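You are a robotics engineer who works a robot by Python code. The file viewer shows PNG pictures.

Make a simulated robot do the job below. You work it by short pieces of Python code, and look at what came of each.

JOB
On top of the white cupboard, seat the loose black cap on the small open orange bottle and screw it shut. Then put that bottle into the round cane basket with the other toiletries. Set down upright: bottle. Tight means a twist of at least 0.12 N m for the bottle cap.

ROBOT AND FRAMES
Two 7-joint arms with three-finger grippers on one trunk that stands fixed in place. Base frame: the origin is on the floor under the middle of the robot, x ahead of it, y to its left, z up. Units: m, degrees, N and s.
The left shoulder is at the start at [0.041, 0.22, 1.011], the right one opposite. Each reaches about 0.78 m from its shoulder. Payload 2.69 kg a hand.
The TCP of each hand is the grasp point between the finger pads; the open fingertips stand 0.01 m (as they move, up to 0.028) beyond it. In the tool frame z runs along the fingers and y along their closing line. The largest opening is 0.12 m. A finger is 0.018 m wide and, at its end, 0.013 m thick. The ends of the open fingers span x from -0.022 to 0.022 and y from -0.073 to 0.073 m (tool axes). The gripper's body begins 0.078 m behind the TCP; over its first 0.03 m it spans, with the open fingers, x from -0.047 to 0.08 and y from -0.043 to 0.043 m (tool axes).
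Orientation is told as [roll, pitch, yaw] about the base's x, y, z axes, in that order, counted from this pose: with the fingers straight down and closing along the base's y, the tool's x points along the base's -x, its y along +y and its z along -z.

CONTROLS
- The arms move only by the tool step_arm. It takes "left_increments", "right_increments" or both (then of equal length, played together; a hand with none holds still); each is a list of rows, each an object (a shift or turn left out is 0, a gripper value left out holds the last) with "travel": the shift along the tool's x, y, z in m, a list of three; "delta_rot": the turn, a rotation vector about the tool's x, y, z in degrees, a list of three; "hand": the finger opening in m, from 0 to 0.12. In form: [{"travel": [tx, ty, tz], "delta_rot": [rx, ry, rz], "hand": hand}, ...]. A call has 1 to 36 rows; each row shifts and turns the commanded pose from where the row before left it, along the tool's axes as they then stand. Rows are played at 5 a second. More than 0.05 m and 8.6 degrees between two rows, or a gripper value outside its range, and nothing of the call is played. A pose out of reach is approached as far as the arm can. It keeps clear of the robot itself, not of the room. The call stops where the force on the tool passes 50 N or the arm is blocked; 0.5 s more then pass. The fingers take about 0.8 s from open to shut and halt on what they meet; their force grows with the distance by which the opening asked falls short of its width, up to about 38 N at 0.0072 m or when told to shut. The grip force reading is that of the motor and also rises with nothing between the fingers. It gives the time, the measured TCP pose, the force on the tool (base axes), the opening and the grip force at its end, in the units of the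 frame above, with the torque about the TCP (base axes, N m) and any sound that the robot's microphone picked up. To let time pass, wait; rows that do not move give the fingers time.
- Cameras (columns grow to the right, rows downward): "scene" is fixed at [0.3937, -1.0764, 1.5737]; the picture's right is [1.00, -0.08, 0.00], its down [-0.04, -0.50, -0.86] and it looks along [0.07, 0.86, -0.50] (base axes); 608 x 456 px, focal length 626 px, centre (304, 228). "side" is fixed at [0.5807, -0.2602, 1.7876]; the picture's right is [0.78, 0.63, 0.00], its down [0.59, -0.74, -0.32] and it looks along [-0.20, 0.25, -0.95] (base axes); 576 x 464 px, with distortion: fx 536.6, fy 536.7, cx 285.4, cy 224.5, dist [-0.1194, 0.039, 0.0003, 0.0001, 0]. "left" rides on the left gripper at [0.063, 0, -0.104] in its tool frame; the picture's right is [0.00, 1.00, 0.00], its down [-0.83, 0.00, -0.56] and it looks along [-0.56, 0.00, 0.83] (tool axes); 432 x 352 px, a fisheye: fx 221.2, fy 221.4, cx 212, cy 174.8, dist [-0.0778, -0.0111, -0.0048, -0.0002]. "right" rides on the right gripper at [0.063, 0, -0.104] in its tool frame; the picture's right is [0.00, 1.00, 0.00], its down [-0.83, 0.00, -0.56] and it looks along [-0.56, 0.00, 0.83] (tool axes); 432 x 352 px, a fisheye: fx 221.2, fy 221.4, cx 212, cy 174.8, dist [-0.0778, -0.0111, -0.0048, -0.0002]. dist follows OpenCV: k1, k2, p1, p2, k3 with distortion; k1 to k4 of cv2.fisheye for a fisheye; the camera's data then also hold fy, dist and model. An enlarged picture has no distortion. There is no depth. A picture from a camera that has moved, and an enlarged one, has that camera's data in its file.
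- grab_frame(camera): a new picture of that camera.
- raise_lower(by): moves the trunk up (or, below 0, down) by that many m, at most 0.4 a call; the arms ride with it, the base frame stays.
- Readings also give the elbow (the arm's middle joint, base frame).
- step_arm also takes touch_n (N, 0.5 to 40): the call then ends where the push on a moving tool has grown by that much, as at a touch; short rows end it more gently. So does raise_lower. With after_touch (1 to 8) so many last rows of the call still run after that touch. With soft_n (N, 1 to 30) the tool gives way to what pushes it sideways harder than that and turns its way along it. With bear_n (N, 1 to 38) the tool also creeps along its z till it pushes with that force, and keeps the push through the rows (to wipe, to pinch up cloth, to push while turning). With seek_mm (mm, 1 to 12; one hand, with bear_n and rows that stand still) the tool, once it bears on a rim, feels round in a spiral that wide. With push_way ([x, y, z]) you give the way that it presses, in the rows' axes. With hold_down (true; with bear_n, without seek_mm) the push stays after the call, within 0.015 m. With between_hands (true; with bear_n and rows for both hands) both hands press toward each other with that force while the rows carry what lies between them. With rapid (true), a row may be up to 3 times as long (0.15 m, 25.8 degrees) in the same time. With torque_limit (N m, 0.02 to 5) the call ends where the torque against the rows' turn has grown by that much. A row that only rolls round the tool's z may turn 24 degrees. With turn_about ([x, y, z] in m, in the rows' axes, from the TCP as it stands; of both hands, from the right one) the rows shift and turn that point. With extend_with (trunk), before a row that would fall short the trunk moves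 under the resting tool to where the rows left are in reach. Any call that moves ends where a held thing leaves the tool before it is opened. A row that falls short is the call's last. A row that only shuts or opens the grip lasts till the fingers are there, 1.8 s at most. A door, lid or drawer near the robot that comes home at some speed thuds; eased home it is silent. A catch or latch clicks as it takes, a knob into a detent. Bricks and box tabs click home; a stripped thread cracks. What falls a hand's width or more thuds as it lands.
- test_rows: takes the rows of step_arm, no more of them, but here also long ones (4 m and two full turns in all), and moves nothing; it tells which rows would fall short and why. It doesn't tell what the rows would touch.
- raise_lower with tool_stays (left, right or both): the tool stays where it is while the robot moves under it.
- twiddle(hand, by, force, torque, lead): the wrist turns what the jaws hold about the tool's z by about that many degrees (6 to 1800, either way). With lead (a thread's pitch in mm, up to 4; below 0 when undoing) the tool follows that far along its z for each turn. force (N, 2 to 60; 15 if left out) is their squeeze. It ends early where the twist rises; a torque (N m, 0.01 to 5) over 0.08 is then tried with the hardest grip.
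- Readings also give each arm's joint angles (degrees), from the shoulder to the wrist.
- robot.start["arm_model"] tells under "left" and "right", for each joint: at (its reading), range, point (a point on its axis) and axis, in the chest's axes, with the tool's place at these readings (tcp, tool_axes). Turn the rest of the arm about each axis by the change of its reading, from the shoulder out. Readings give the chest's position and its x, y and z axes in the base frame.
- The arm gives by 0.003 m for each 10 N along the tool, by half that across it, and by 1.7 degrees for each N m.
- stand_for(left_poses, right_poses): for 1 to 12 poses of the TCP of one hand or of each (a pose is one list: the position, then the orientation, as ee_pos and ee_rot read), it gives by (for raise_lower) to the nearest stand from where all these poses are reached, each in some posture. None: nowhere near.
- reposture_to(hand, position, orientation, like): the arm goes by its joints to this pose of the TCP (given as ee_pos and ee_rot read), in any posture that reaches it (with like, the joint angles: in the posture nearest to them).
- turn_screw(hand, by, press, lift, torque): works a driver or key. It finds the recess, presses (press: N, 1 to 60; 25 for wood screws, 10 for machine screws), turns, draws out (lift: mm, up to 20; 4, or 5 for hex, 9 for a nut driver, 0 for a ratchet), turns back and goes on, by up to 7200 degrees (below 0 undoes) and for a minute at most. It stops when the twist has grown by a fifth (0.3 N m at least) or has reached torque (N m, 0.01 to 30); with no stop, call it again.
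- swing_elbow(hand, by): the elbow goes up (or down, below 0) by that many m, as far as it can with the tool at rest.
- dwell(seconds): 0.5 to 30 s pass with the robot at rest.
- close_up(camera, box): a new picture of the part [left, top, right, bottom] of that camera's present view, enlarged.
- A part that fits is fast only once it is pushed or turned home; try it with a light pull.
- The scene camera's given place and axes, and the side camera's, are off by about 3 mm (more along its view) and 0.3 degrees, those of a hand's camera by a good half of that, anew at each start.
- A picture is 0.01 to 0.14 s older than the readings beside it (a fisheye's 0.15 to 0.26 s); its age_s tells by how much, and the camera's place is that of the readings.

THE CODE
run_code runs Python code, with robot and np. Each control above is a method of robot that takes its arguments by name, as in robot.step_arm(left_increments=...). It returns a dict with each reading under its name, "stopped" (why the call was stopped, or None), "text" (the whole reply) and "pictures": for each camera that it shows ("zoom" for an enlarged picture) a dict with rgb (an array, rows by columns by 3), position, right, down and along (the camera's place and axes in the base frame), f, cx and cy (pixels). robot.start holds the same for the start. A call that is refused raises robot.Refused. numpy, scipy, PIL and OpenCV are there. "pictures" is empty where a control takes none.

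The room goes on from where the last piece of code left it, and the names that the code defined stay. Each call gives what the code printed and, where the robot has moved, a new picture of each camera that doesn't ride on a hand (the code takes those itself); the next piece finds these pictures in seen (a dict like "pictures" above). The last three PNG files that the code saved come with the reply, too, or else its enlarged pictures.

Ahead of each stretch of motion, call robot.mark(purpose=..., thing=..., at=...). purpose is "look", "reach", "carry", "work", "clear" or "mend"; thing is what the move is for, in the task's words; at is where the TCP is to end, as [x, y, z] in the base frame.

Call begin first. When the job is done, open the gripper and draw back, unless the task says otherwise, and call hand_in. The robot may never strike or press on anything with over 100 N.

Request:
begin()

```text
The code runs in /workdir/runs/start0.
clock: 0.0
left_ee_pos: [0.4172, 0.1448, 1.0633]
left_ee_rot: [0.0, -0.1, 0.0]
left_ft_force: [0.1, 0.0, 0.2]
left_torque: [0.02, -0.01, 0.01]
left_opening: 0.1201
left_grasp_force: 0.2
left_joint angles: [169.6, 21.2, 52.1, 78.1, -37.5, -94.7, 40.4]
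left_elbow: [0.2017, 0.3051, 1.2375]
right_ee_pos: [0.4158, -0.2568, 1.0642]
right_ee_rot: [0.0, 0.0, -0.1]
right_ft_force: [-0.3, 0.7, -0.8]
right_torque: [0.03, 0.01, -0.03]
right_opening: 0.12
right_grasp_force: 0.0
right_joint angles: [169.6, 37.2, 52.9, 80.3, -48.3, -101.7, 32.5]
right_elbow: [0.1865, -0.3773, 1.2131]
trunk travel left (down, up): [-0.378, 0.06]
chest position: [0.0227, -0.0004, 1.0172]
chest axes: [[0.9301, -0.0002, -0.3673], [0.0002, 1.0, 0.0], [0.3673, -0.0001, 0.9301]]
at 0 s; pictures: scene, side
```

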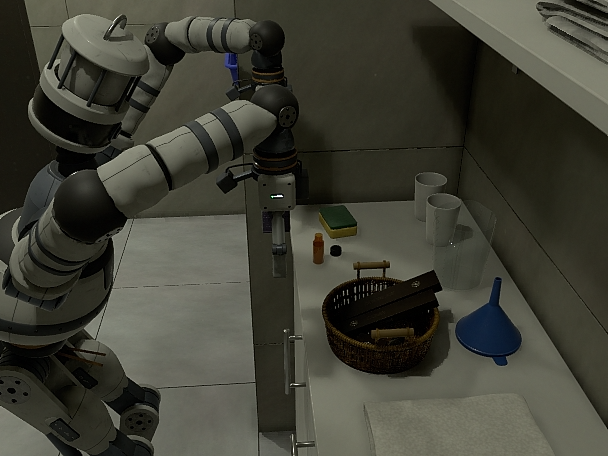

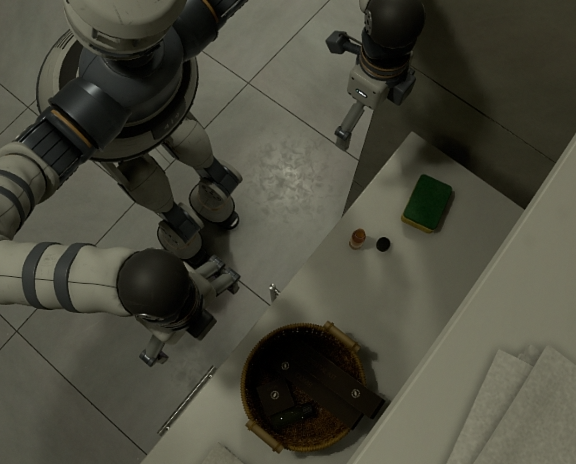

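```python
from PIL import Image
import json
print(robot.start.keys())
print(robot.start['arm_model'])
def save(p,name):
    Image.fromarray(np.asarray(p['rgb']).astype(np.uint8)).save(name)
def cam(p): return {k:v for k,v in p.items() if k!='rgb'}
r=robot.close_up(camera='scene',box=[290,215,370,275]); z1=r['pictures']['zoom']; save(z1,'z1.png'); print(cam(z1), z1['rgb'].shape)
r=robot.close_up(camera='side',box=[330,205,410,270]); z2=r['pictures']['zoom']; save(z2,'z2.png'); print(cam(z2), z2['rgb'].shape)
r=robot.close_up(camera='side',box=[225,305,405,464]); z3=r['pictures']['zoom']; save(z3,'z3.png'); print(cam(z3))
```

```text
dict_keys(['stopped', 'text', 'clock', 'left_ee_pos', 'left_ee_rot', 'left_ft_force', 'left_torque', 'left_opening', 'left_grasp_force', 'left_joint angles', 'left_elbow', 'right_ee_pos', 'right_ee_rot', 'right_ft_force', 'right_torque', 'right_opening', 'right_grasp_force', 'right_joint angles', 'right_elbow', 'trunk travel left (down, up)', 'chest position', 'chest axes', 'pictures', 'arm_model'])
{'left': {'at': [169.6, 21.19, 52.13, 78.08, -37.48, -94.68, 40.4], 'range': [[-66.0, 170.0], [-23.0, 147.0], [-147.0, 147.0], [2.0, 144.0], [-164.0, 164.0], [-115.0, 115.0], [-172.0, 172.0]], 'point': [[0.02, 0.1542, 0.0], [0.02, 0.2202, 0.0], [0.0347, 0.2518, 0.0801], [0.0876, 0.3046, 0.2719], [0.1466, 0.2634, 0.3268], [0.2701, 0.1454, 0.3918], [0.2904, 0.1454, 0.3407]], 'axis': [[0.0, -1.0, 0.0], [-0.9836, 0.0, 0.1806], [-0.1684, -0.3614, -0.9171], [0.7364, 0.5723, -0.3608], [-0.6759, 0.6456, -0.3555], [-0.6023, -0.7619, -0.2383], [-0.3681, 0.0002, 0.9298]], 'slides': [False, False, False, False, False, False, False], 'tcp': [0.3512, 0.1454, 0.1869], 'tool_axes': [[-0.9298, -0.0005, -0.3681], [-0.0003, 1.0, -0.0004], [0.3681, -0.0002, -0.9298]]},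 'right': {'at': [169.6, 37.16, 52.95, 80.28, -48.33, -101.69, 32.46], 'range': [[-66.0, 170.0], [-23.0, 147.0], [-147.0, 147.0], [2.0, 144.0], [-164.0, 164.0], [-115.0, 115.0], [-172.0, 172.0]], 'point': [[0.02, -0.1542, 0.0], [0.02, -0.2202, 0.0], [0.0326, -0.273, 0.0685], [0.0812, -0.3781, 0.2386], [0.1416, -0.3529, 0.3011], [0.2685, -0.2569, 0.3911], [0.2888, -0.2569, 0.3399]], 'axis': [[0.0, -1.0, 0.0], [0.9836, 0.0, -0.1806], [0.1439, -0.6041, 0.7838], [-0.7193, 0.4802, 0.5021], [0.6942, 0.525, 0.4924], [0.4985, -0.8442, 0.1972], [0.3678, -0.0001, -0.9299]], 'slides': [False, False, False, False, False, False, False], 'tcp': [0.3496, -0.2569, 0.1861], 'tool_axes': [[-0.9299, 0.0007, -0.3678], [0.0007, 1.0, 0.0002], [0.3678, -0.0001, -0.9299]]}}
{'position': array([ 0.3937, -1.0764,  1.5737]), 'right': array([ 0.9968, -0.0795,  0.    ]), 'down': array([-0.0401, -0.5029, -0.8634]), 'along': array([ 0.0687,  0.8607, -0.5045]), 'f': 4760.8, 'cx': 106.4, 'cy': 98.8, 'age_s': 0.05} (456, 608, 3)
{'position': array([ 0.5807, -0.2602,  1.7876]), 'right': array([0.7795, 0.6263, 0.    ]), 'down': array([ 0.5941, -0.7394, -0.3167]), 'along': array([-0.1983,  0.2468, -0.9485]), 'f': 3775.2, 'cx': -310.5, 'cy': 138.1, 'age_s': 0.042} (461, 576, 3)
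{'position': array([ 0.5807, -0.2602,  1.7876]), 'right': array([0.7795, 0.6263, 0.    ]), 'down': array([ 0.5941, -0.7394, -0.3167]), 'along': array([-0.1983,  0.2468, -0.9485]), 'f': 1492.3, 'cx': 202.9, 'cy': -224.6, 'age_s': 0.042}
at 0 s; pictures: z1.png, z2.png, z3.png
```

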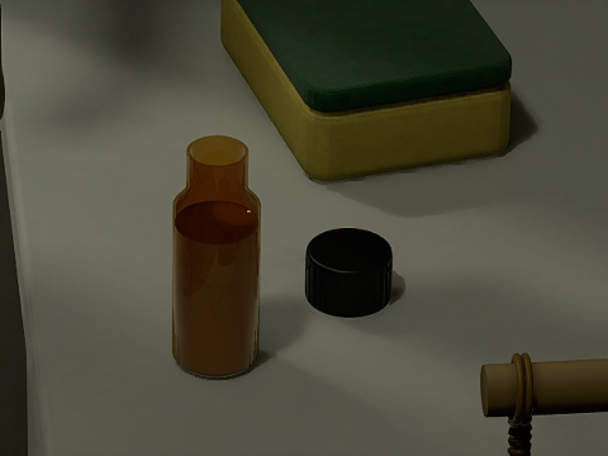

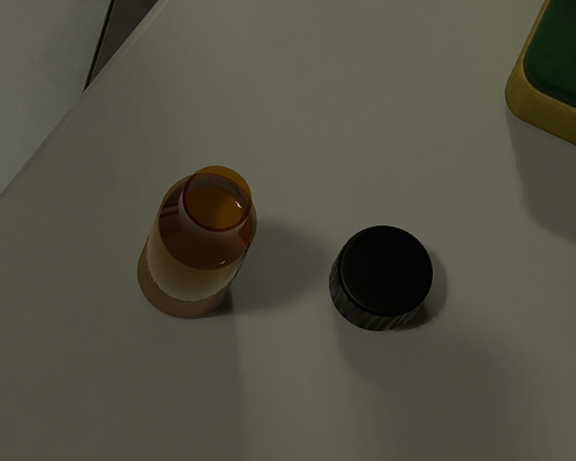

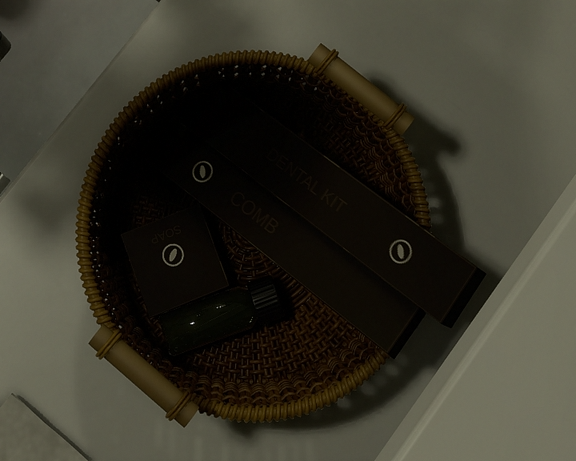

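```python
def ray(p,u,v):
    d=np.array(p['along'])+np.array(p['right'])*(u-p['cx'])/p['f']+np.array(p['down'])*(v-p['cy'])/p['f']
    return np.array(p['position']),d/np.linalg.norm(d)
def tri(*rs):
    A=np.zeros((3,3));b=np.zeros(3)
    for o,d in rs:
        M=np.eye(3)-np.outer(d,d);A+=M;b+=M@o
    x=np.linalg.solve(A,b)
    return x,[float(np.linalg.norm(np.cross(x-o,d))) for o,d in rs]
def onz(r,z):
    o,d=r;return o+d*(z-o[2])/d[2]
def proj(p,X):
    d=np.array(X)-p['position']; z=d@p['along']
    return np.stack([p['cx']+p['f']*(d@p['right'])/z,p['cy']+p['f']*(d@p['down'])/z],-1)
np.set_printoptions(precision=4,suppress=True)
print('mouth',tri(ray(z1,217.5,150),ray(z2,217,198)))
print('cap top',tri(ray(z1,349,249.5),ray(z2,386,270)))
print('bottle bottom',tri(ray(z1,216,356),ray(z2,186,271)))
def bright(p,name,g=0.5,scale=1):
    a=(255*(np.asarray(p['rgb'])/255.)**g).astype(np.uint8)
    im=Image.fromarray(a)
    if scale!=1: im=im.resize((int(im.width*scale),int(im.height*scale)),Image.BICUBIC)
    im.save(name)
z4=robot.close_up(camera='scene',box=[305,255,460,380])['pictures']['zoom']; bright(z4,'z4.png',0.5,1.6)
bright(z3,'z3.png',0.45,1.8)
hl=robot.grab_frame(camera='left')['pictures']['left'];hr=robot.grab_frame(camera='right')['pictures']['right']
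Image.fromarray(np.hstack([hl['rgb'],hr['rgb']])).resize((1296,528)).save('h.png')
print(cam(hl))
```

```text
mouth (array([0.5099, 0.038 , 0.9037]), [0.003364338093590169, 0.0033643380935900785])
cap top (array([0.5511, 0.0675, 0.8509]), [0.003425597405315221, 0.0034255974053148696])
bottle bottom (array([0.5101, 0.0398, 0.835 ]), [0.003753229800347668, 0.003753229800347669])
{'position': array([0.3552, 0.146 , 1.1679]), 'right': array([ 0.0049,  1.    , -0.0001]), 'down': array([ 0.8307, -0.004 ,  0.5567]), 'along': array([ 0.5567, -0.0029, -0.8307]), 'f': 221.2, 'cx': 212.0, 'cy': 174.8, 'fy': 221.4, 'dist': array([-0.0778, -0.0111, -0.0048, -0.0002]), 'model': 'fisheye', 'age_s': 0.195}
at 0 s; pictures: z4.png, z3.png, h.png
```

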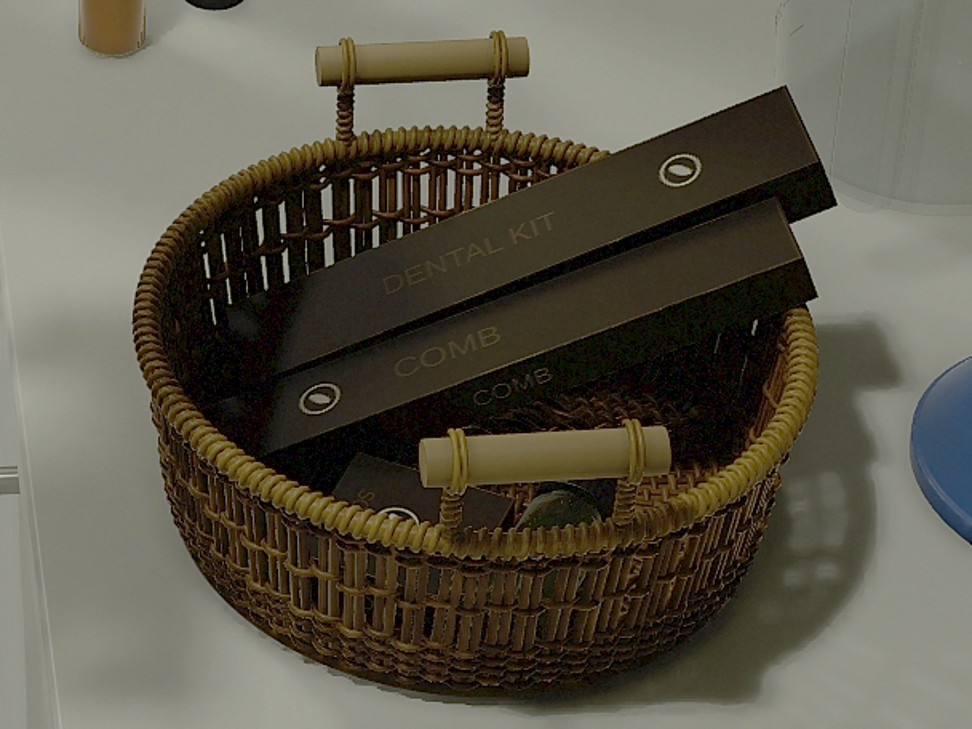

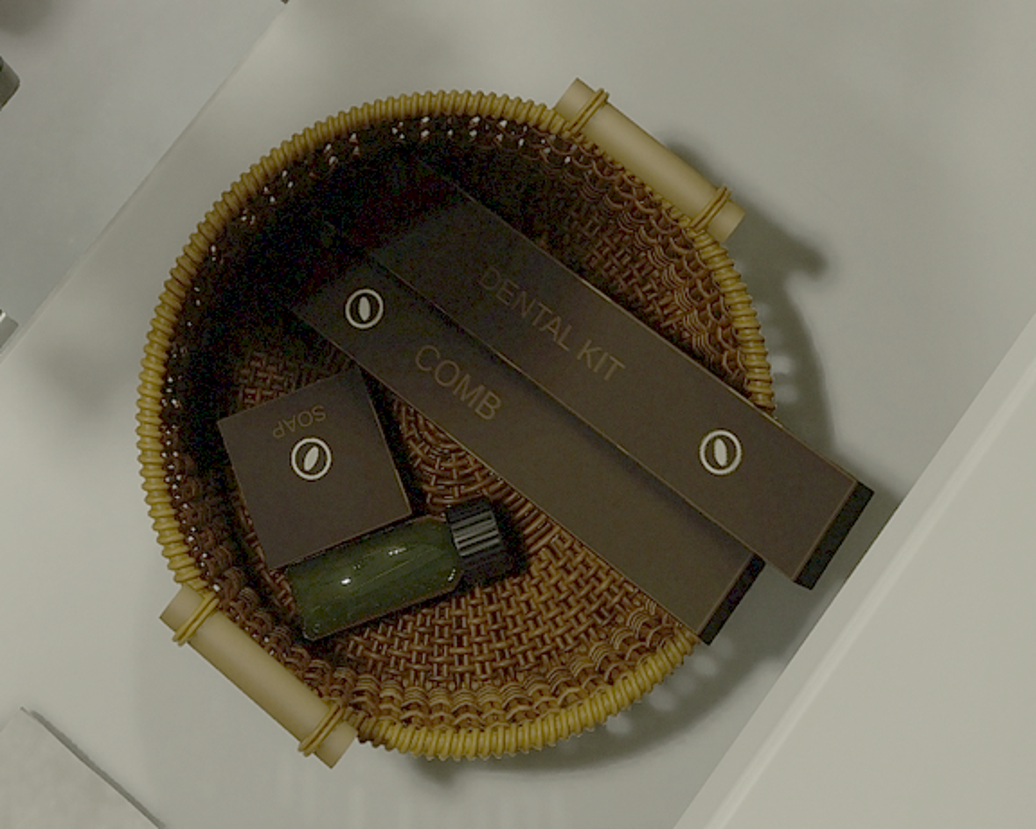

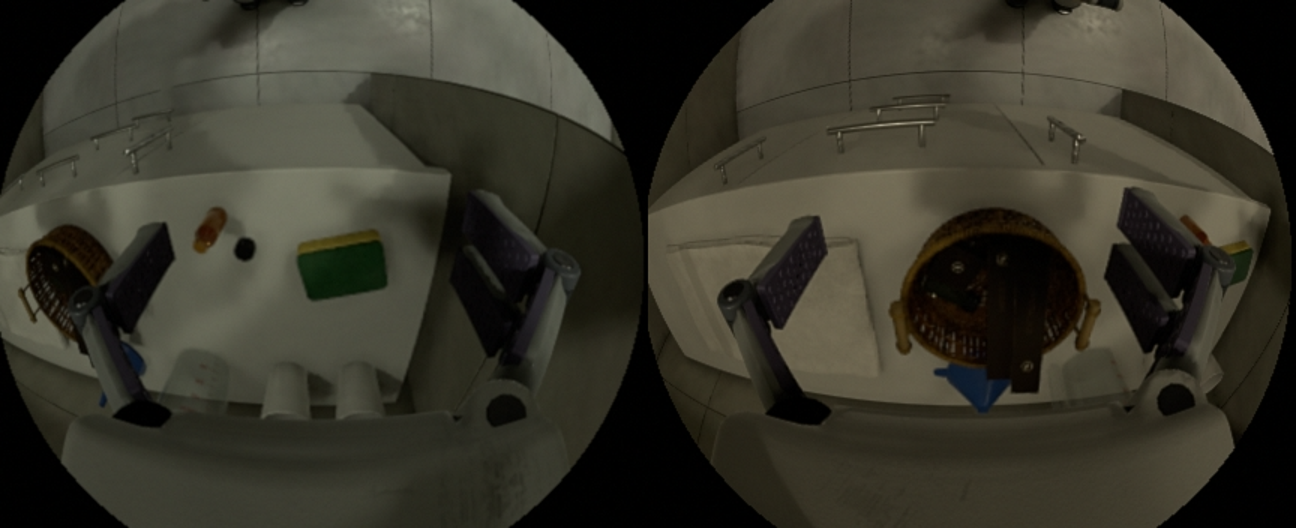

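```python
z5=robot.close_up(camera='left',box=[115,125,187,185])['pictures']['zoom']; bright(z5,'z5.png',0.7,2); print(cam(z5),z5['rgb'].shape)
z6=robot.close_up(camera='right',box=[155,130,315,270])['pictures']['zoom']; bright(z6,'z6.png',0.45,2); print(cam(z6),z6['rgb'].shape)
z7=robot.close_up(camera='scene',box=[200,130,340,290])['pictures']['zoom']; bright(z7,'z7.png',0.6,2)
for P in ([[0.551,0.0675,0.865,0,0,0]],[[0.51,0.04,0.92,0,0,0]],[[0.63,-0.27,0.93,0,0,0]],[[0.63,-0.27,1.03,0,0,0]]):
    print(P,robot.stand_for(right_poses=P)['text'])
    print(P,robot.stand_for(left_poses=P)['text'])
```

```text
{'position': array([0.3552, 0.146 , 1.1679]), 'right': array([ 0.0049,  1.    , -0.0001]), 'down': array([ 0.8307, -0.004 ,  0.5567]), 'along': array([ 0.5567, -0.0029, -0.8307]), 'f': 1149.1, 'cx': 562.7, 'cy': 331.3, 'age_s': 0.195} (432, 432, 3)
{'position': array([ 0.3533, -0.2572,  1.1684]), 'right': array([-0.0045,  1.    ,  0.0013]), 'down': array([0.8297, 0.003 , 0.5582]), 'along': array([ 0.5582,  0.0036, -0.8297]), 'f': 504.8, 'cx': 145.6, 'cy': 141.0, 'age_s': 0.215} (432, 432, 3)
[[0.551, 0.0675, 0.865, 0, 0, 0]] by: None
[[0.551, 0.0675, 0.865, 0, 0, 0]] by: None
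[[0.51, 0.04, 0.92, 0, 0, 0]] by: None
[[0.51, 0.04, 0.92, 0, 0, 0]] by: 0.0
[[0.63, -0.27, 0.93, 0, 0, 0]] by: None
[[0.63, -0.27, 0.93, 0, 0, 0]] by: None
[[0.63, -0.27, 1.03, 0, 0, 0]] by: None
[[0.63, -0.27, 1.03, 0, 0, 0]] by: None
at 0 s; pictures: scene, side, z5.png, z6.png, z7.png
```

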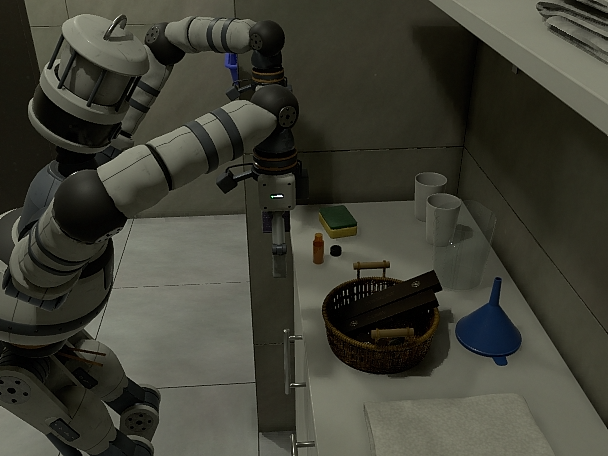

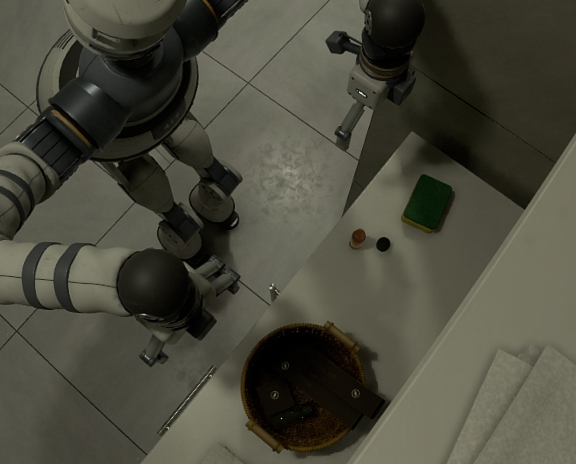

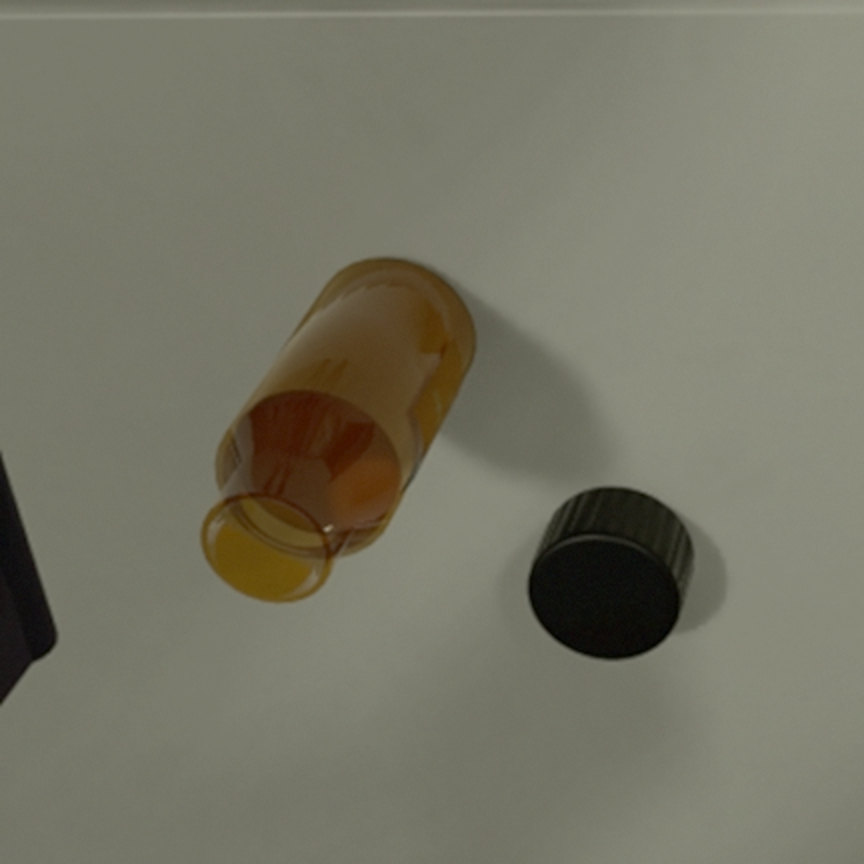

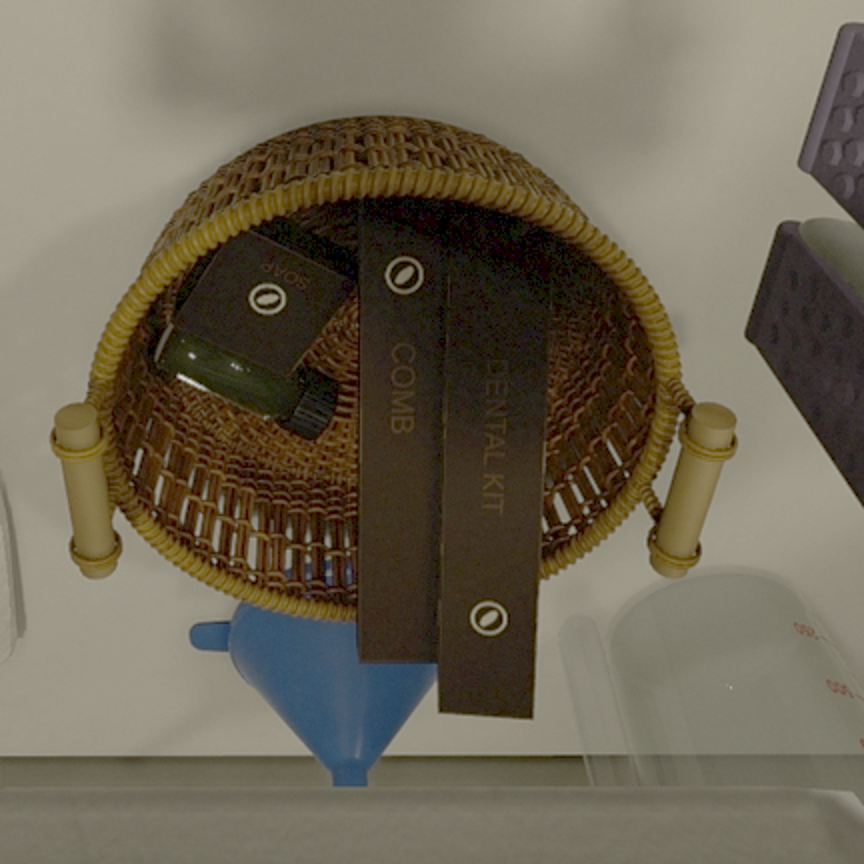

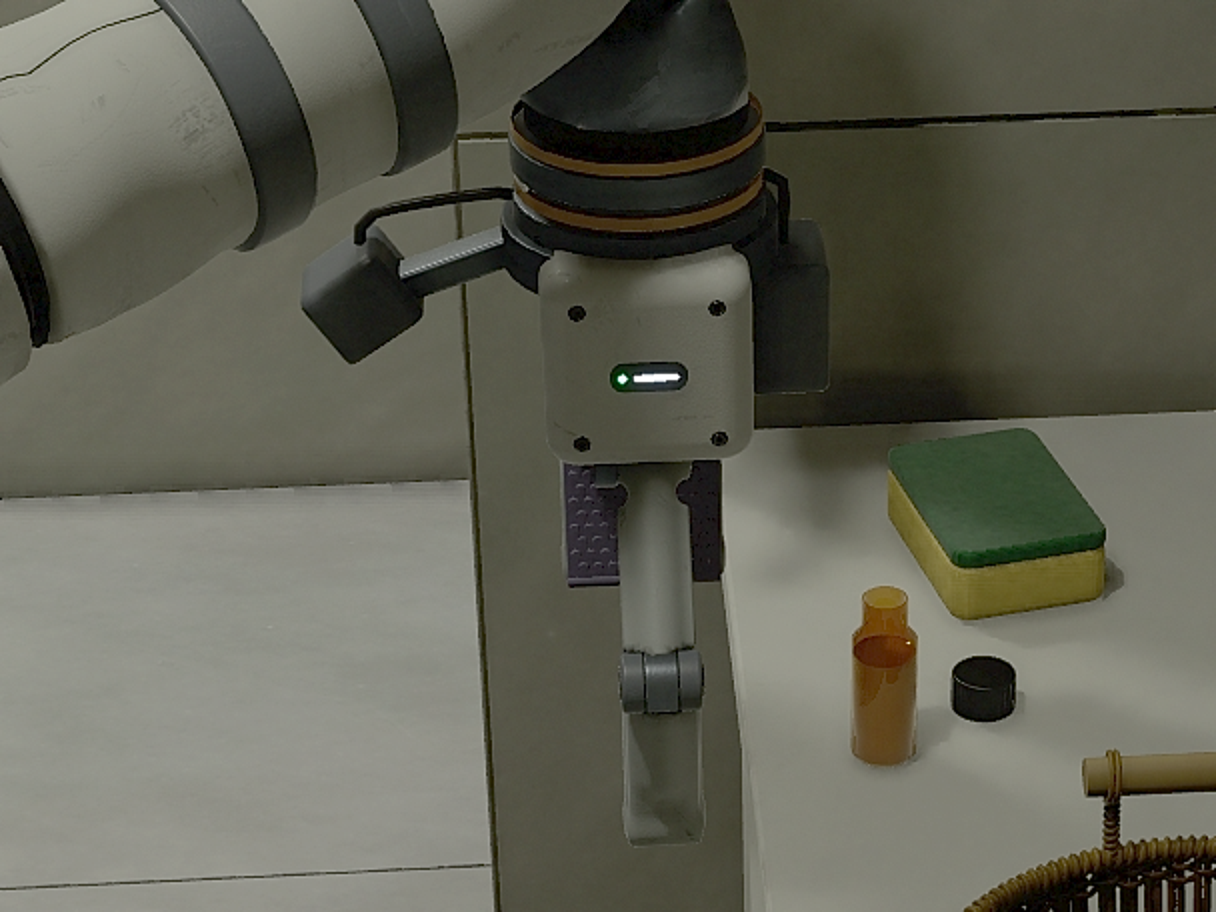

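```python
from scipy.spatial.transform import Rotation as Rot, Slerp
from scipy.optimize import least_squares
R0=np.diag([-1.,1,-1])
def rpy2R(a): return Rot.from_euler('xyz',a,degrees=True).as_matrix()@R0
def R2rpy(R): return Rot.from_matrix(R@R0.T).as_euler('xyz',degrees=True)
AM=robot.start['arm_model']
S=robot.start
def fk(h,q,st=None,full=False):
    st=st or S
    m=AM[h];R=np.eye(3);t=np.zeros(3);pts=[]
    for i in range(7):
        a=np.array(m['axis'][i]);a/=np.linalg.norm(a);p=np.array(m['point'][i])
        pts.append(R@p+t)
        Ri=Rot.from_rotvec(a*np.radians(q[i]-m['at'][i])).as_matrix()
        t=R@(p-Ri@p)+t;R=R@Ri
    C=np.array(st['chest axes']).T;c=np.array(st['chest position'])
    P=C@(R@np.array(m['tcp'])+t)+c;RR=C@R@np.array(m['tool_axes']).T
    if full: return P,RR,[C@p+c for p in pts]
    return P,RR
for h in('left','right'):
    P,R,pts=fk(h,S[h+'_joint angles'],full=True);print(P,R,np.array(pts))
print('mouth',tri(ray(z1,217.5,150),ray(z2,217,198),ray(z5,267/2,547/2)))
print('cap top',tri(ray(z1,349,249.5),ray(z2,386,270),ray(z5,605/2,597/2)))
print('mouth',tri(ray(z2,217,198),ray(z5,267/2,547/2)),tri(ray(z1,217.5,150),ray(z5,267/2,547/2)))
import time
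t=time.time()
for z in (0.865,0.92,0.96):
  for y in (0.22,):
    print(z,[(x,robot.stand_for(left_poses=[[x,y,z,0,0,0]])['by']) for x in (0.52,0.54,0.55,0.56,0.57,0.58,0.6)])
print(time.time()-t)
```

```text
[0.418  0.1452 1.0619] [[-1.     -0.0005  0.0004]
 [-0.0006  1.      0.0006]
 [-0.0004  0.0005 -1.    ]] [[0.0413 0.1538 1.0099]
 [0.0413 0.2198 1.0099]
 [0.0844 0.2514 1.079 ]
 [0.2041 0.3042 1.2379]
 [0.2792 0.263  1.2672]
 [0.4179 0.145  1.2823]
 [0.418  0.1451 1.2273]]
[ 0.416  -0.2577  1.0616] [[-1.      0.0022 -0.0006]
 [ 0.0022  1.      0.0003]
 [ 0.0006  0.0003 -1.    ]] [[ 0.0413 -0.1546  1.0099]
 [ 0.0413 -0.2206  1.0099]
 [ 0.0781 -0.2735  1.0689]
 [ 0.1857 -0.3787  1.2092]
 [ 0.2649 -0.3536  1.2451]
 [ 0.4161 -0.2577  1.2821]
 [ 0.4161 -0.2577  1.227 ]]
mouth (array([0.5099, 0.034 , 0.9081]), [0.003667544369368295, 0.00428705155917527, 0.0016542701939245637])
cap top (array([0.5509, 0.0632, 0.8555]), [0.003609862009063497, 0.0044514154522835225, 0.001704179683545169])
mouth (array([0.5072, 0.035 , 0.9141]), [0.000386755374586044, 0.00038675537458597104]) (array([0.512 , 0.0314, 0.9065]), [0.0005454899465135128, 0.0005454899465135206])
0.865 [(0.52, 0.0), (0.54, 0.0), (0.55, 0.0), (0.56, 0.0), (0.57, 0.0), (0.58, None), (0.6, None)]
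0.92 [(0.52, 0.0), (0.54, 0.0), (0.55, 0.0), (0.56, None), (0.57, None), (0.58, None), (0.6, None)]
0.96 [(0.52, 0.0), (0.54, 0.0), (0.55, None), (0.56, None), (0.57, None), (0.58, None), (0.6, None)]
0.8130533695220947
at 0 s; pictures: scene, side
```

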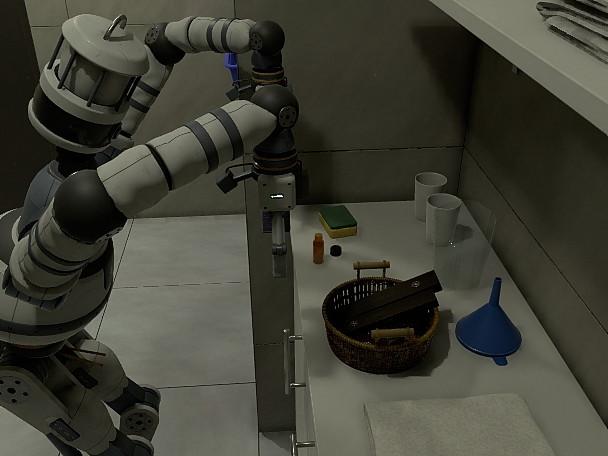

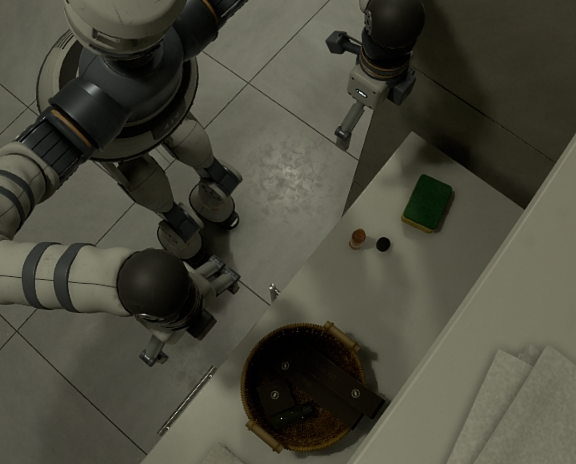

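```python
ST=robot.start
def pose(h,st=None):
    st=st or ST
    return np.array(st[h+'_ee_pos']),rpy2R(st[h+'_ee_rot'])
def row(P0,R0_,P1,R1,hand=None):
    d={'travel':[float(x) for x in R0_.T@(np.array(P1)-P0)],'delta_rot':[float(x) for x in Rot.from_matrix(R0_.T@R1).as_rotvec(degrees=True)]}
    if hand is not None: d['hand']=float(hand)
    return d
def test(h,wps):
    P,R=pose(h);rows=[]
    for P1,R1 in wps:
        rows.append(row(P,R,P1,R1));P,R=np.array(P1),R1
    return robot.test_rows(**{h+'_increments':rows})
D=rpy2R([0,0,0])
r=test('left',[([0.549,0.064,0.868],D)]);print(r)
print(test('right',[([0.549,0.064,0.868],D)])['text'])
print(test('right',[([0.51,0.035,0.925],D)])['text'])
print(test('right',[([0.63,-0.27,0.93],D)])['text'])
print(test('right',[([0.59,-0.27,0.93],D)])['text'])
def ik(h,P,R,q0,st=None,w=1e-4):
    rg=np.array(AM[h]['range'])
    def f(q):
        p,r=fk(h,q,st)
        return np.r_[(p-P)*10,Rot.from_matrix(r@R.T).as_rotvec(),w*np.radians(q-q0)]
    q0=np.array(q0,float)
    s=least_squares(f,np.clip(q0,rg[:,0]+.01,rg[:,1]-.01),bounds=(rg[:,0],rg[:,1]))
    return s.x,np.linalg.norm(s.fun[:3])/10,np.degrees(np.linalg.norm(s.fun[3:6]))
print(ik('left',np.array([0.549,0.064,0.868]),D,S['left_joint angles']))
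print(ik('right',np.array([0.51,0.035,0.925]),D,S['right_joint angles']))
# basket points
def p3(u,v): return ray(z3,u/1.8,v/1.8)
def p6(u,v): return ray(z6,u/2,v/2)
def p4(u,v): return ray(z4,u/1.6,v/1.6)
print('soap logo',tri(p3(311,459),p6(267,298)))
print('comb logo',tri(p3(364,309),p6(404,274)),tri(p3(364,309),p6(404,274),p4(320,398)))
print('dental logo',tri(p3(720,452),p6(488,618)),tri(p3(720,452),p6(488,618),p4(680,170)))
print('comb corner',tri(p3(698,634),p6(358,661)))
print('green cap',tri(p3(480,538),p6(311,407)))
```

```text
{'stopped': None, 'text': 'every row is in reach', 'every row is in reach': '', 'pictures': {}}
right hand would fall short: row 1 (row 1: the arm is stretched; short by 0.041 m and 0.0 degrees; no clear posture reaches the last pose from here; it does with the tool turned by [21.0, -21.0, 0.0] degrees about the base axes; with extend_with the robot looks for a place from which the rows are in reach)
every row is in reach
right hand would fall short: row 1 (row 1: the arm is stretched; short by 0.064 m and 0.0 degrees; no clear posture reaches the last pose from here; it does with the tool turned by [0.0, -30.0, 0.0] degrees about the base axes; with extend_with the robot looks for a place from which the rows are in reach)
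right hand would fall short: row 1 (row 1: the arm is stretched; short by 0.006 m and 0.0 degrees; no clear posture reaches the last pose from here; it does with the tool turned by [0.0, -15.0, 0.0] degrees about the base axes; with extend_with the robot looks for a place from which the rows are in reach)
(array([135.7272,  -0.4418,  48.1039,  46.5645, -43.329 , -80.6431,
        33.6019]), np.float64(9.524555978550823e-10), np.float64(1.1040180763346221e-06))
(array([137.9071, -13.6536,  57.3556,  35.2833, -44.2815, -91.2575,
        41.7111]), np.float64(2.008953465913882e-09), np.float64(2.4261965823511077e-06))
soap logo (array([ 0.5605, -0.2639,  0.8708]), [0.0006687802119778346, 0.0006687802119778312])
comb logo (array([ 0.5448, -0.2166,  0.8786]), [0.0005528083061698973, 0.0005528083061698706]) (array([ 0.5479, -0.2166,  0.8725]), [0.003514119670215019, 0.0008112775546882123, 0.003019031552386073])
dental logo (array([ 0.6573, -0.1841,  0.9336]), [0.0002838431081263209, 0.00028384310812630927]) (array([ 0.6611, -0.1842,  0.9284]), [0.0034791464128987514, 0.001997794779637741, 0.0032054259718299204])
comb corner (array([ 0.6827, -0.2299,  0.9334]), [0.00045714811988846715, 0.0004571481198884978])
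green cap (array([ 0.6186, -0.2478,  0.8631]), [4.495323879752222e-05, 4.4953238797509864e-05])
at 0 s; pictures: scene, side
```

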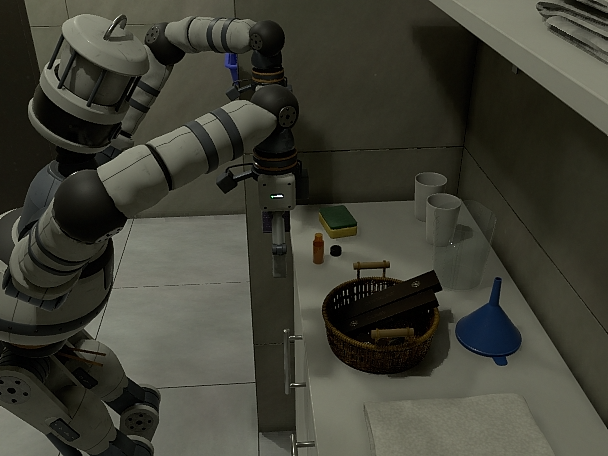

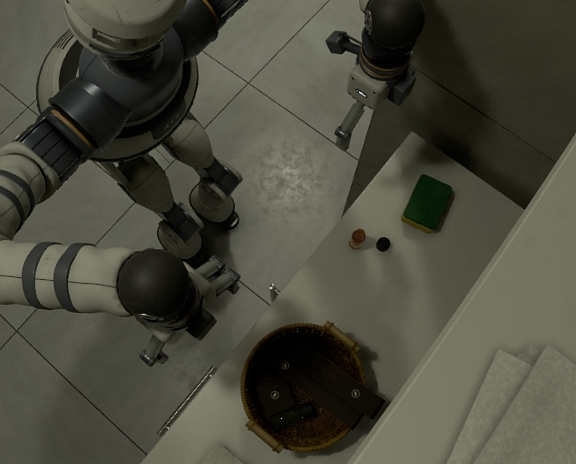

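```python
import cv2
def rect(p,z,xr,yr,s=3000,g=0.45):
    xs=np.arange(xr[1],xr[0],-1/s);ys=np.arange(yr[1],yr[0],-1/s)
    X,Y=np.meshgrid(xs,ys,indexing='ij')
    uv=proj(p,np.stack([X,Y,np.full_like(X,z)],-1)).astype(np.float32)
    a=(255*(np.asarray(p['rgb'])/255.)**g).astype(np.uint8)
    im=cv2.remap(a,uv[...,0],uv[...,1],cv2.INTER_CUBIC)
    for x in np.arange(np.ceil(xr[0]*50)/50,xr[1],0.02):
        r=int((xr[1]-x)*s);cv2.line(im,(0,r),(im.shape[1],r),(0,160,255),1);cv2.putText(im,'%.2f'%x,(0,r-2),0,0.4,(255,255,0))
    for y in np.arange(np.ceil(yr[0]*50)/50,yr[1],0.02):
        c=int((yr[1]-y)*s);cv2.line(im,(c,0),(c,im.shape[0]),(0,160,255),1);cv2.putText(im,'%.2f'%y,(c+2,12),0,0.4,(255,255,0))
    return im
Image.fromarray(rect(z3,0.85,(0.46,0.74),(-0.36,-0.08))).save('a.png')
Image.fromarray(rect(z6,0.85,(0.46,0.74),(-0.36,-0.08))).save('b.png')
Image.fromarray(rect(z3,0.918,(0.46,0.74),(-0.36,-0.08))).save('c.png')
print('handle -y',tri(p3(176,604),p6(78,416)),tri(p3(346,748),p6(98,566)))
print('handle +y',tri(p3(568,92),p6(712,416)))
print('edge',onz(ray(z5,0,7),0.843),onz(ray(z5,430,6),0.843))
```

```text
handle -y (array([ 0.5566, -0.3199,  0.9388]), [0.00020269471409074924, 0.00020269471409054958]) (array([ 0.6203, -0.3194,  0.9417]), [0.0007884410174709269, 0.0007884410174710315])
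handle +y (array([ 0.556 , -0.1282,  0.9385]), [0.0008587613793242584, 0.0008587613793243406])
edge [ 0.4604 -0.0157  0.843 ] [0.4607 0.1075 0.843 ]
at 0 s; pictures: a.png, b.png, c.png
```

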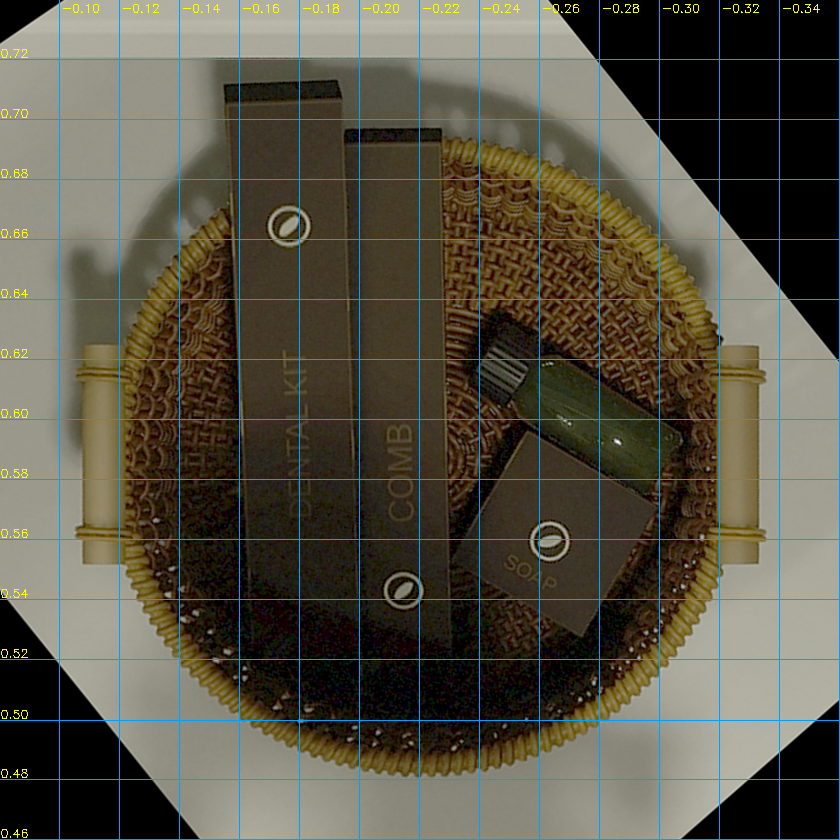

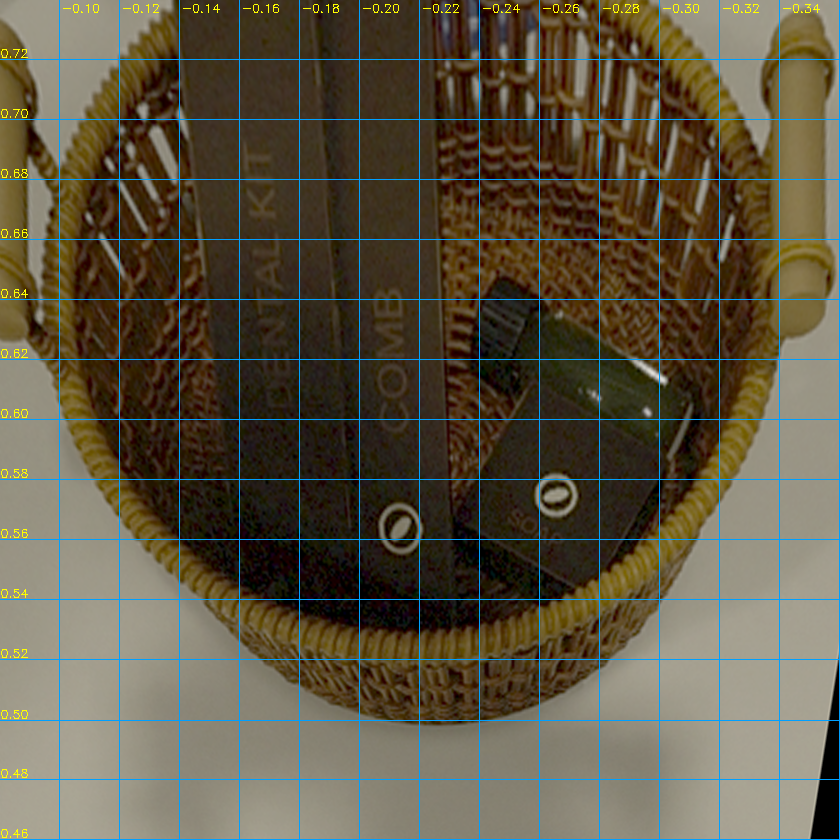

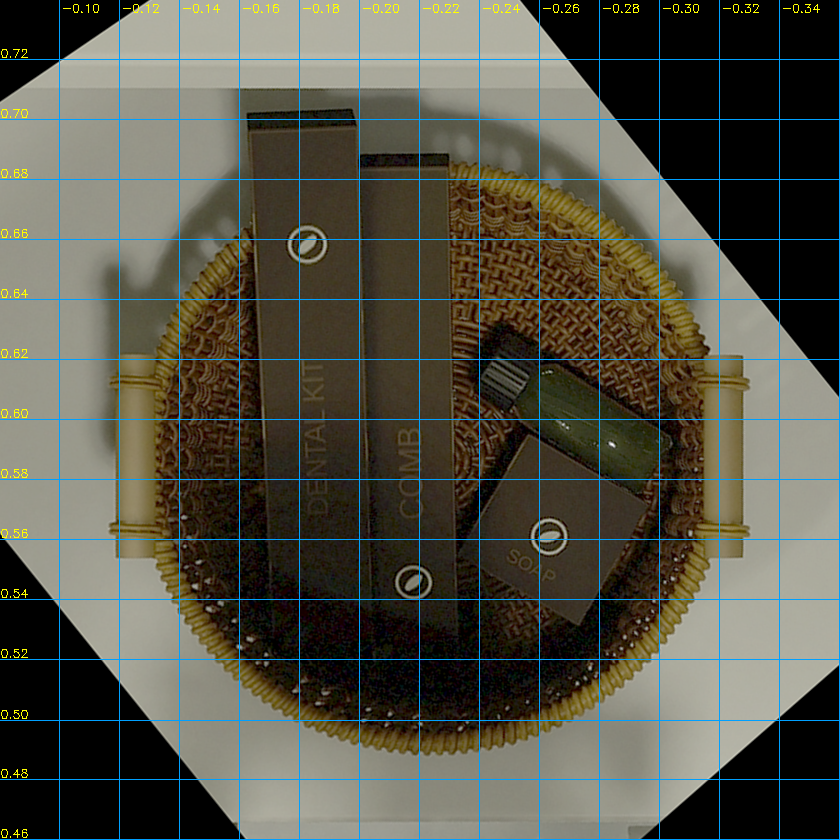

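```python
def Rside(yaw,tilt,up=True):
    # tool z along yaw, tilted down by tilt; camera up or down
    y,t=np.radians([yaw,tilt])
    z=np.array([np.cos(y)*np.cos(t),np.sin(y)*np.cos(t),-np.sin(t)])
    x=np.array([np.cos(y)*np.sin(t),np.sin(y)*np.sin(t),np.cos(t)])*(1 if up else -1)
    return np.stack([x,np.cross(z,x),z],1)
def Rz(a): return Rot.from_euler('z',a,degrees=True).as_matrix()
Pr,Rr=pose('right')
Pg=np.array([0.445,0.006,0.885])
for roll in (180,-180,0):
    wps=[];q=np.array(S['right_joint angles']);N=28
    for i in range(1,N+1):
        s=i/N
        R=Rside(25*s,90*(1-s),up=False)@Rz(roll*s)
        P=Pr+(Pg-Pr)*s
        wps.append((P,R))
        q,e1,e2=ik('right',P,R,q,w=1e-2)
        if i%7==0: print(roll,i,q.round(0),round(e1,4),round(e2,1),fk('right',q,full=True)[2][3])
    print(roll,test('right',wps)['text'])
z8=robot.close_up(camera='side',box=[150,260,330,450])['pictures']['zoom']; bright(z8,'a.png',0.6,1.5)
z9=robot.close_up(camera='right',box=[110,30,310,150])['pictures']['zoom']; bright(z9,'b.png',0.6,2)
```

```text
180 7 [170.  45.  61. 110. -66. -78.  96.] 0.0 0.0 [ 0.1701 -0.4089  1.193 ]
180 14 [ 167.   44.   59.  134. -101.  -59.  171.] 0.0 0.0 [ 0.1828 -0.4057  1.1868]
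180 21 [  62.   20.  143.  144. -164. -100.  172.] 0.0014 3.4 [ 0.2401 -0.3053  0.8127]
180 28 [  28.   16.  147.  126. -164.  -22.  172.] 0.0126 21.4 [ 0.097  -0.2879  0.7306]
180 right hand would fall short: row 21, 22, 23, 24, 25, 26, 27, 28 (row 21: joint 4, 5, 7 at its end (1 is at the shoulder); short by 0.011 m and 7.0 degrees; another posture of the arm reaches the last pose; with extend_with the robot looks for a place from which the rows are in reach)
-180 7 [169.  45.  62. 110. -67. -79.   6.] 0.0 0.0 [ 0.1724 -0.4103  1.1899]
-180 14 [ 164.   45.   61.  134. -101.  -61.  -10.] 0.0 0.0 [ 0.1873 -0.4088  1.1797]
-180 21 [ 152.   30.   52.  144. -154.  -69.  -15.] 0.0016 0.9 [ 0.2524 -0.3477  1.1676]
-180 28 [ 152.  -23.   28.  133. -164.  -97.   -6.] 0.0018 6.1 [ 0.2588 -0.0946  1.1595]
-180 right hand would fall short: row 21, 24, 25, 26, 27 (row 21: joint 4 at its end (1 is at the shoulder); short by 0.011 m and 8.0 degrees; another posture of the arm reaches the last pose; with extend_with the robot looks for a place from which the rows are in reach)
0 7 [170.  45.  61. 110. -66. -78.  51.] 0.0 0.0 [ 0.1701 -0.4089  1.1931]
0 14 [ 167.   44.   59.  134. -101.  -59.   81.] 0.0 0.0 [ 0.1829 -0.4057  1.1868]
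0 21 [ 146.   34.   58.  144. -154.  -72.  114.] 0.0016 0.9 [ 0.2606 -0.3632  1.1408]
0 28 [ 151.  -23.   28.  133. -164.  -98.  172.] 0.0023 6.3 [ 0.2606 -0.0946  1.1569]
0 right hand would fall short: row 21, 24, 25, 26, 27, 28 (row 21: joint 4 at its end (1 is at the shoulder); short by 0.011 m and 3.0 degrees; another posture of the arm reaches the last pose; with extend_with the robot looks for a place from which the rows are in reach)
at 0 s; pictures: scene, side, a.png, b.png
```

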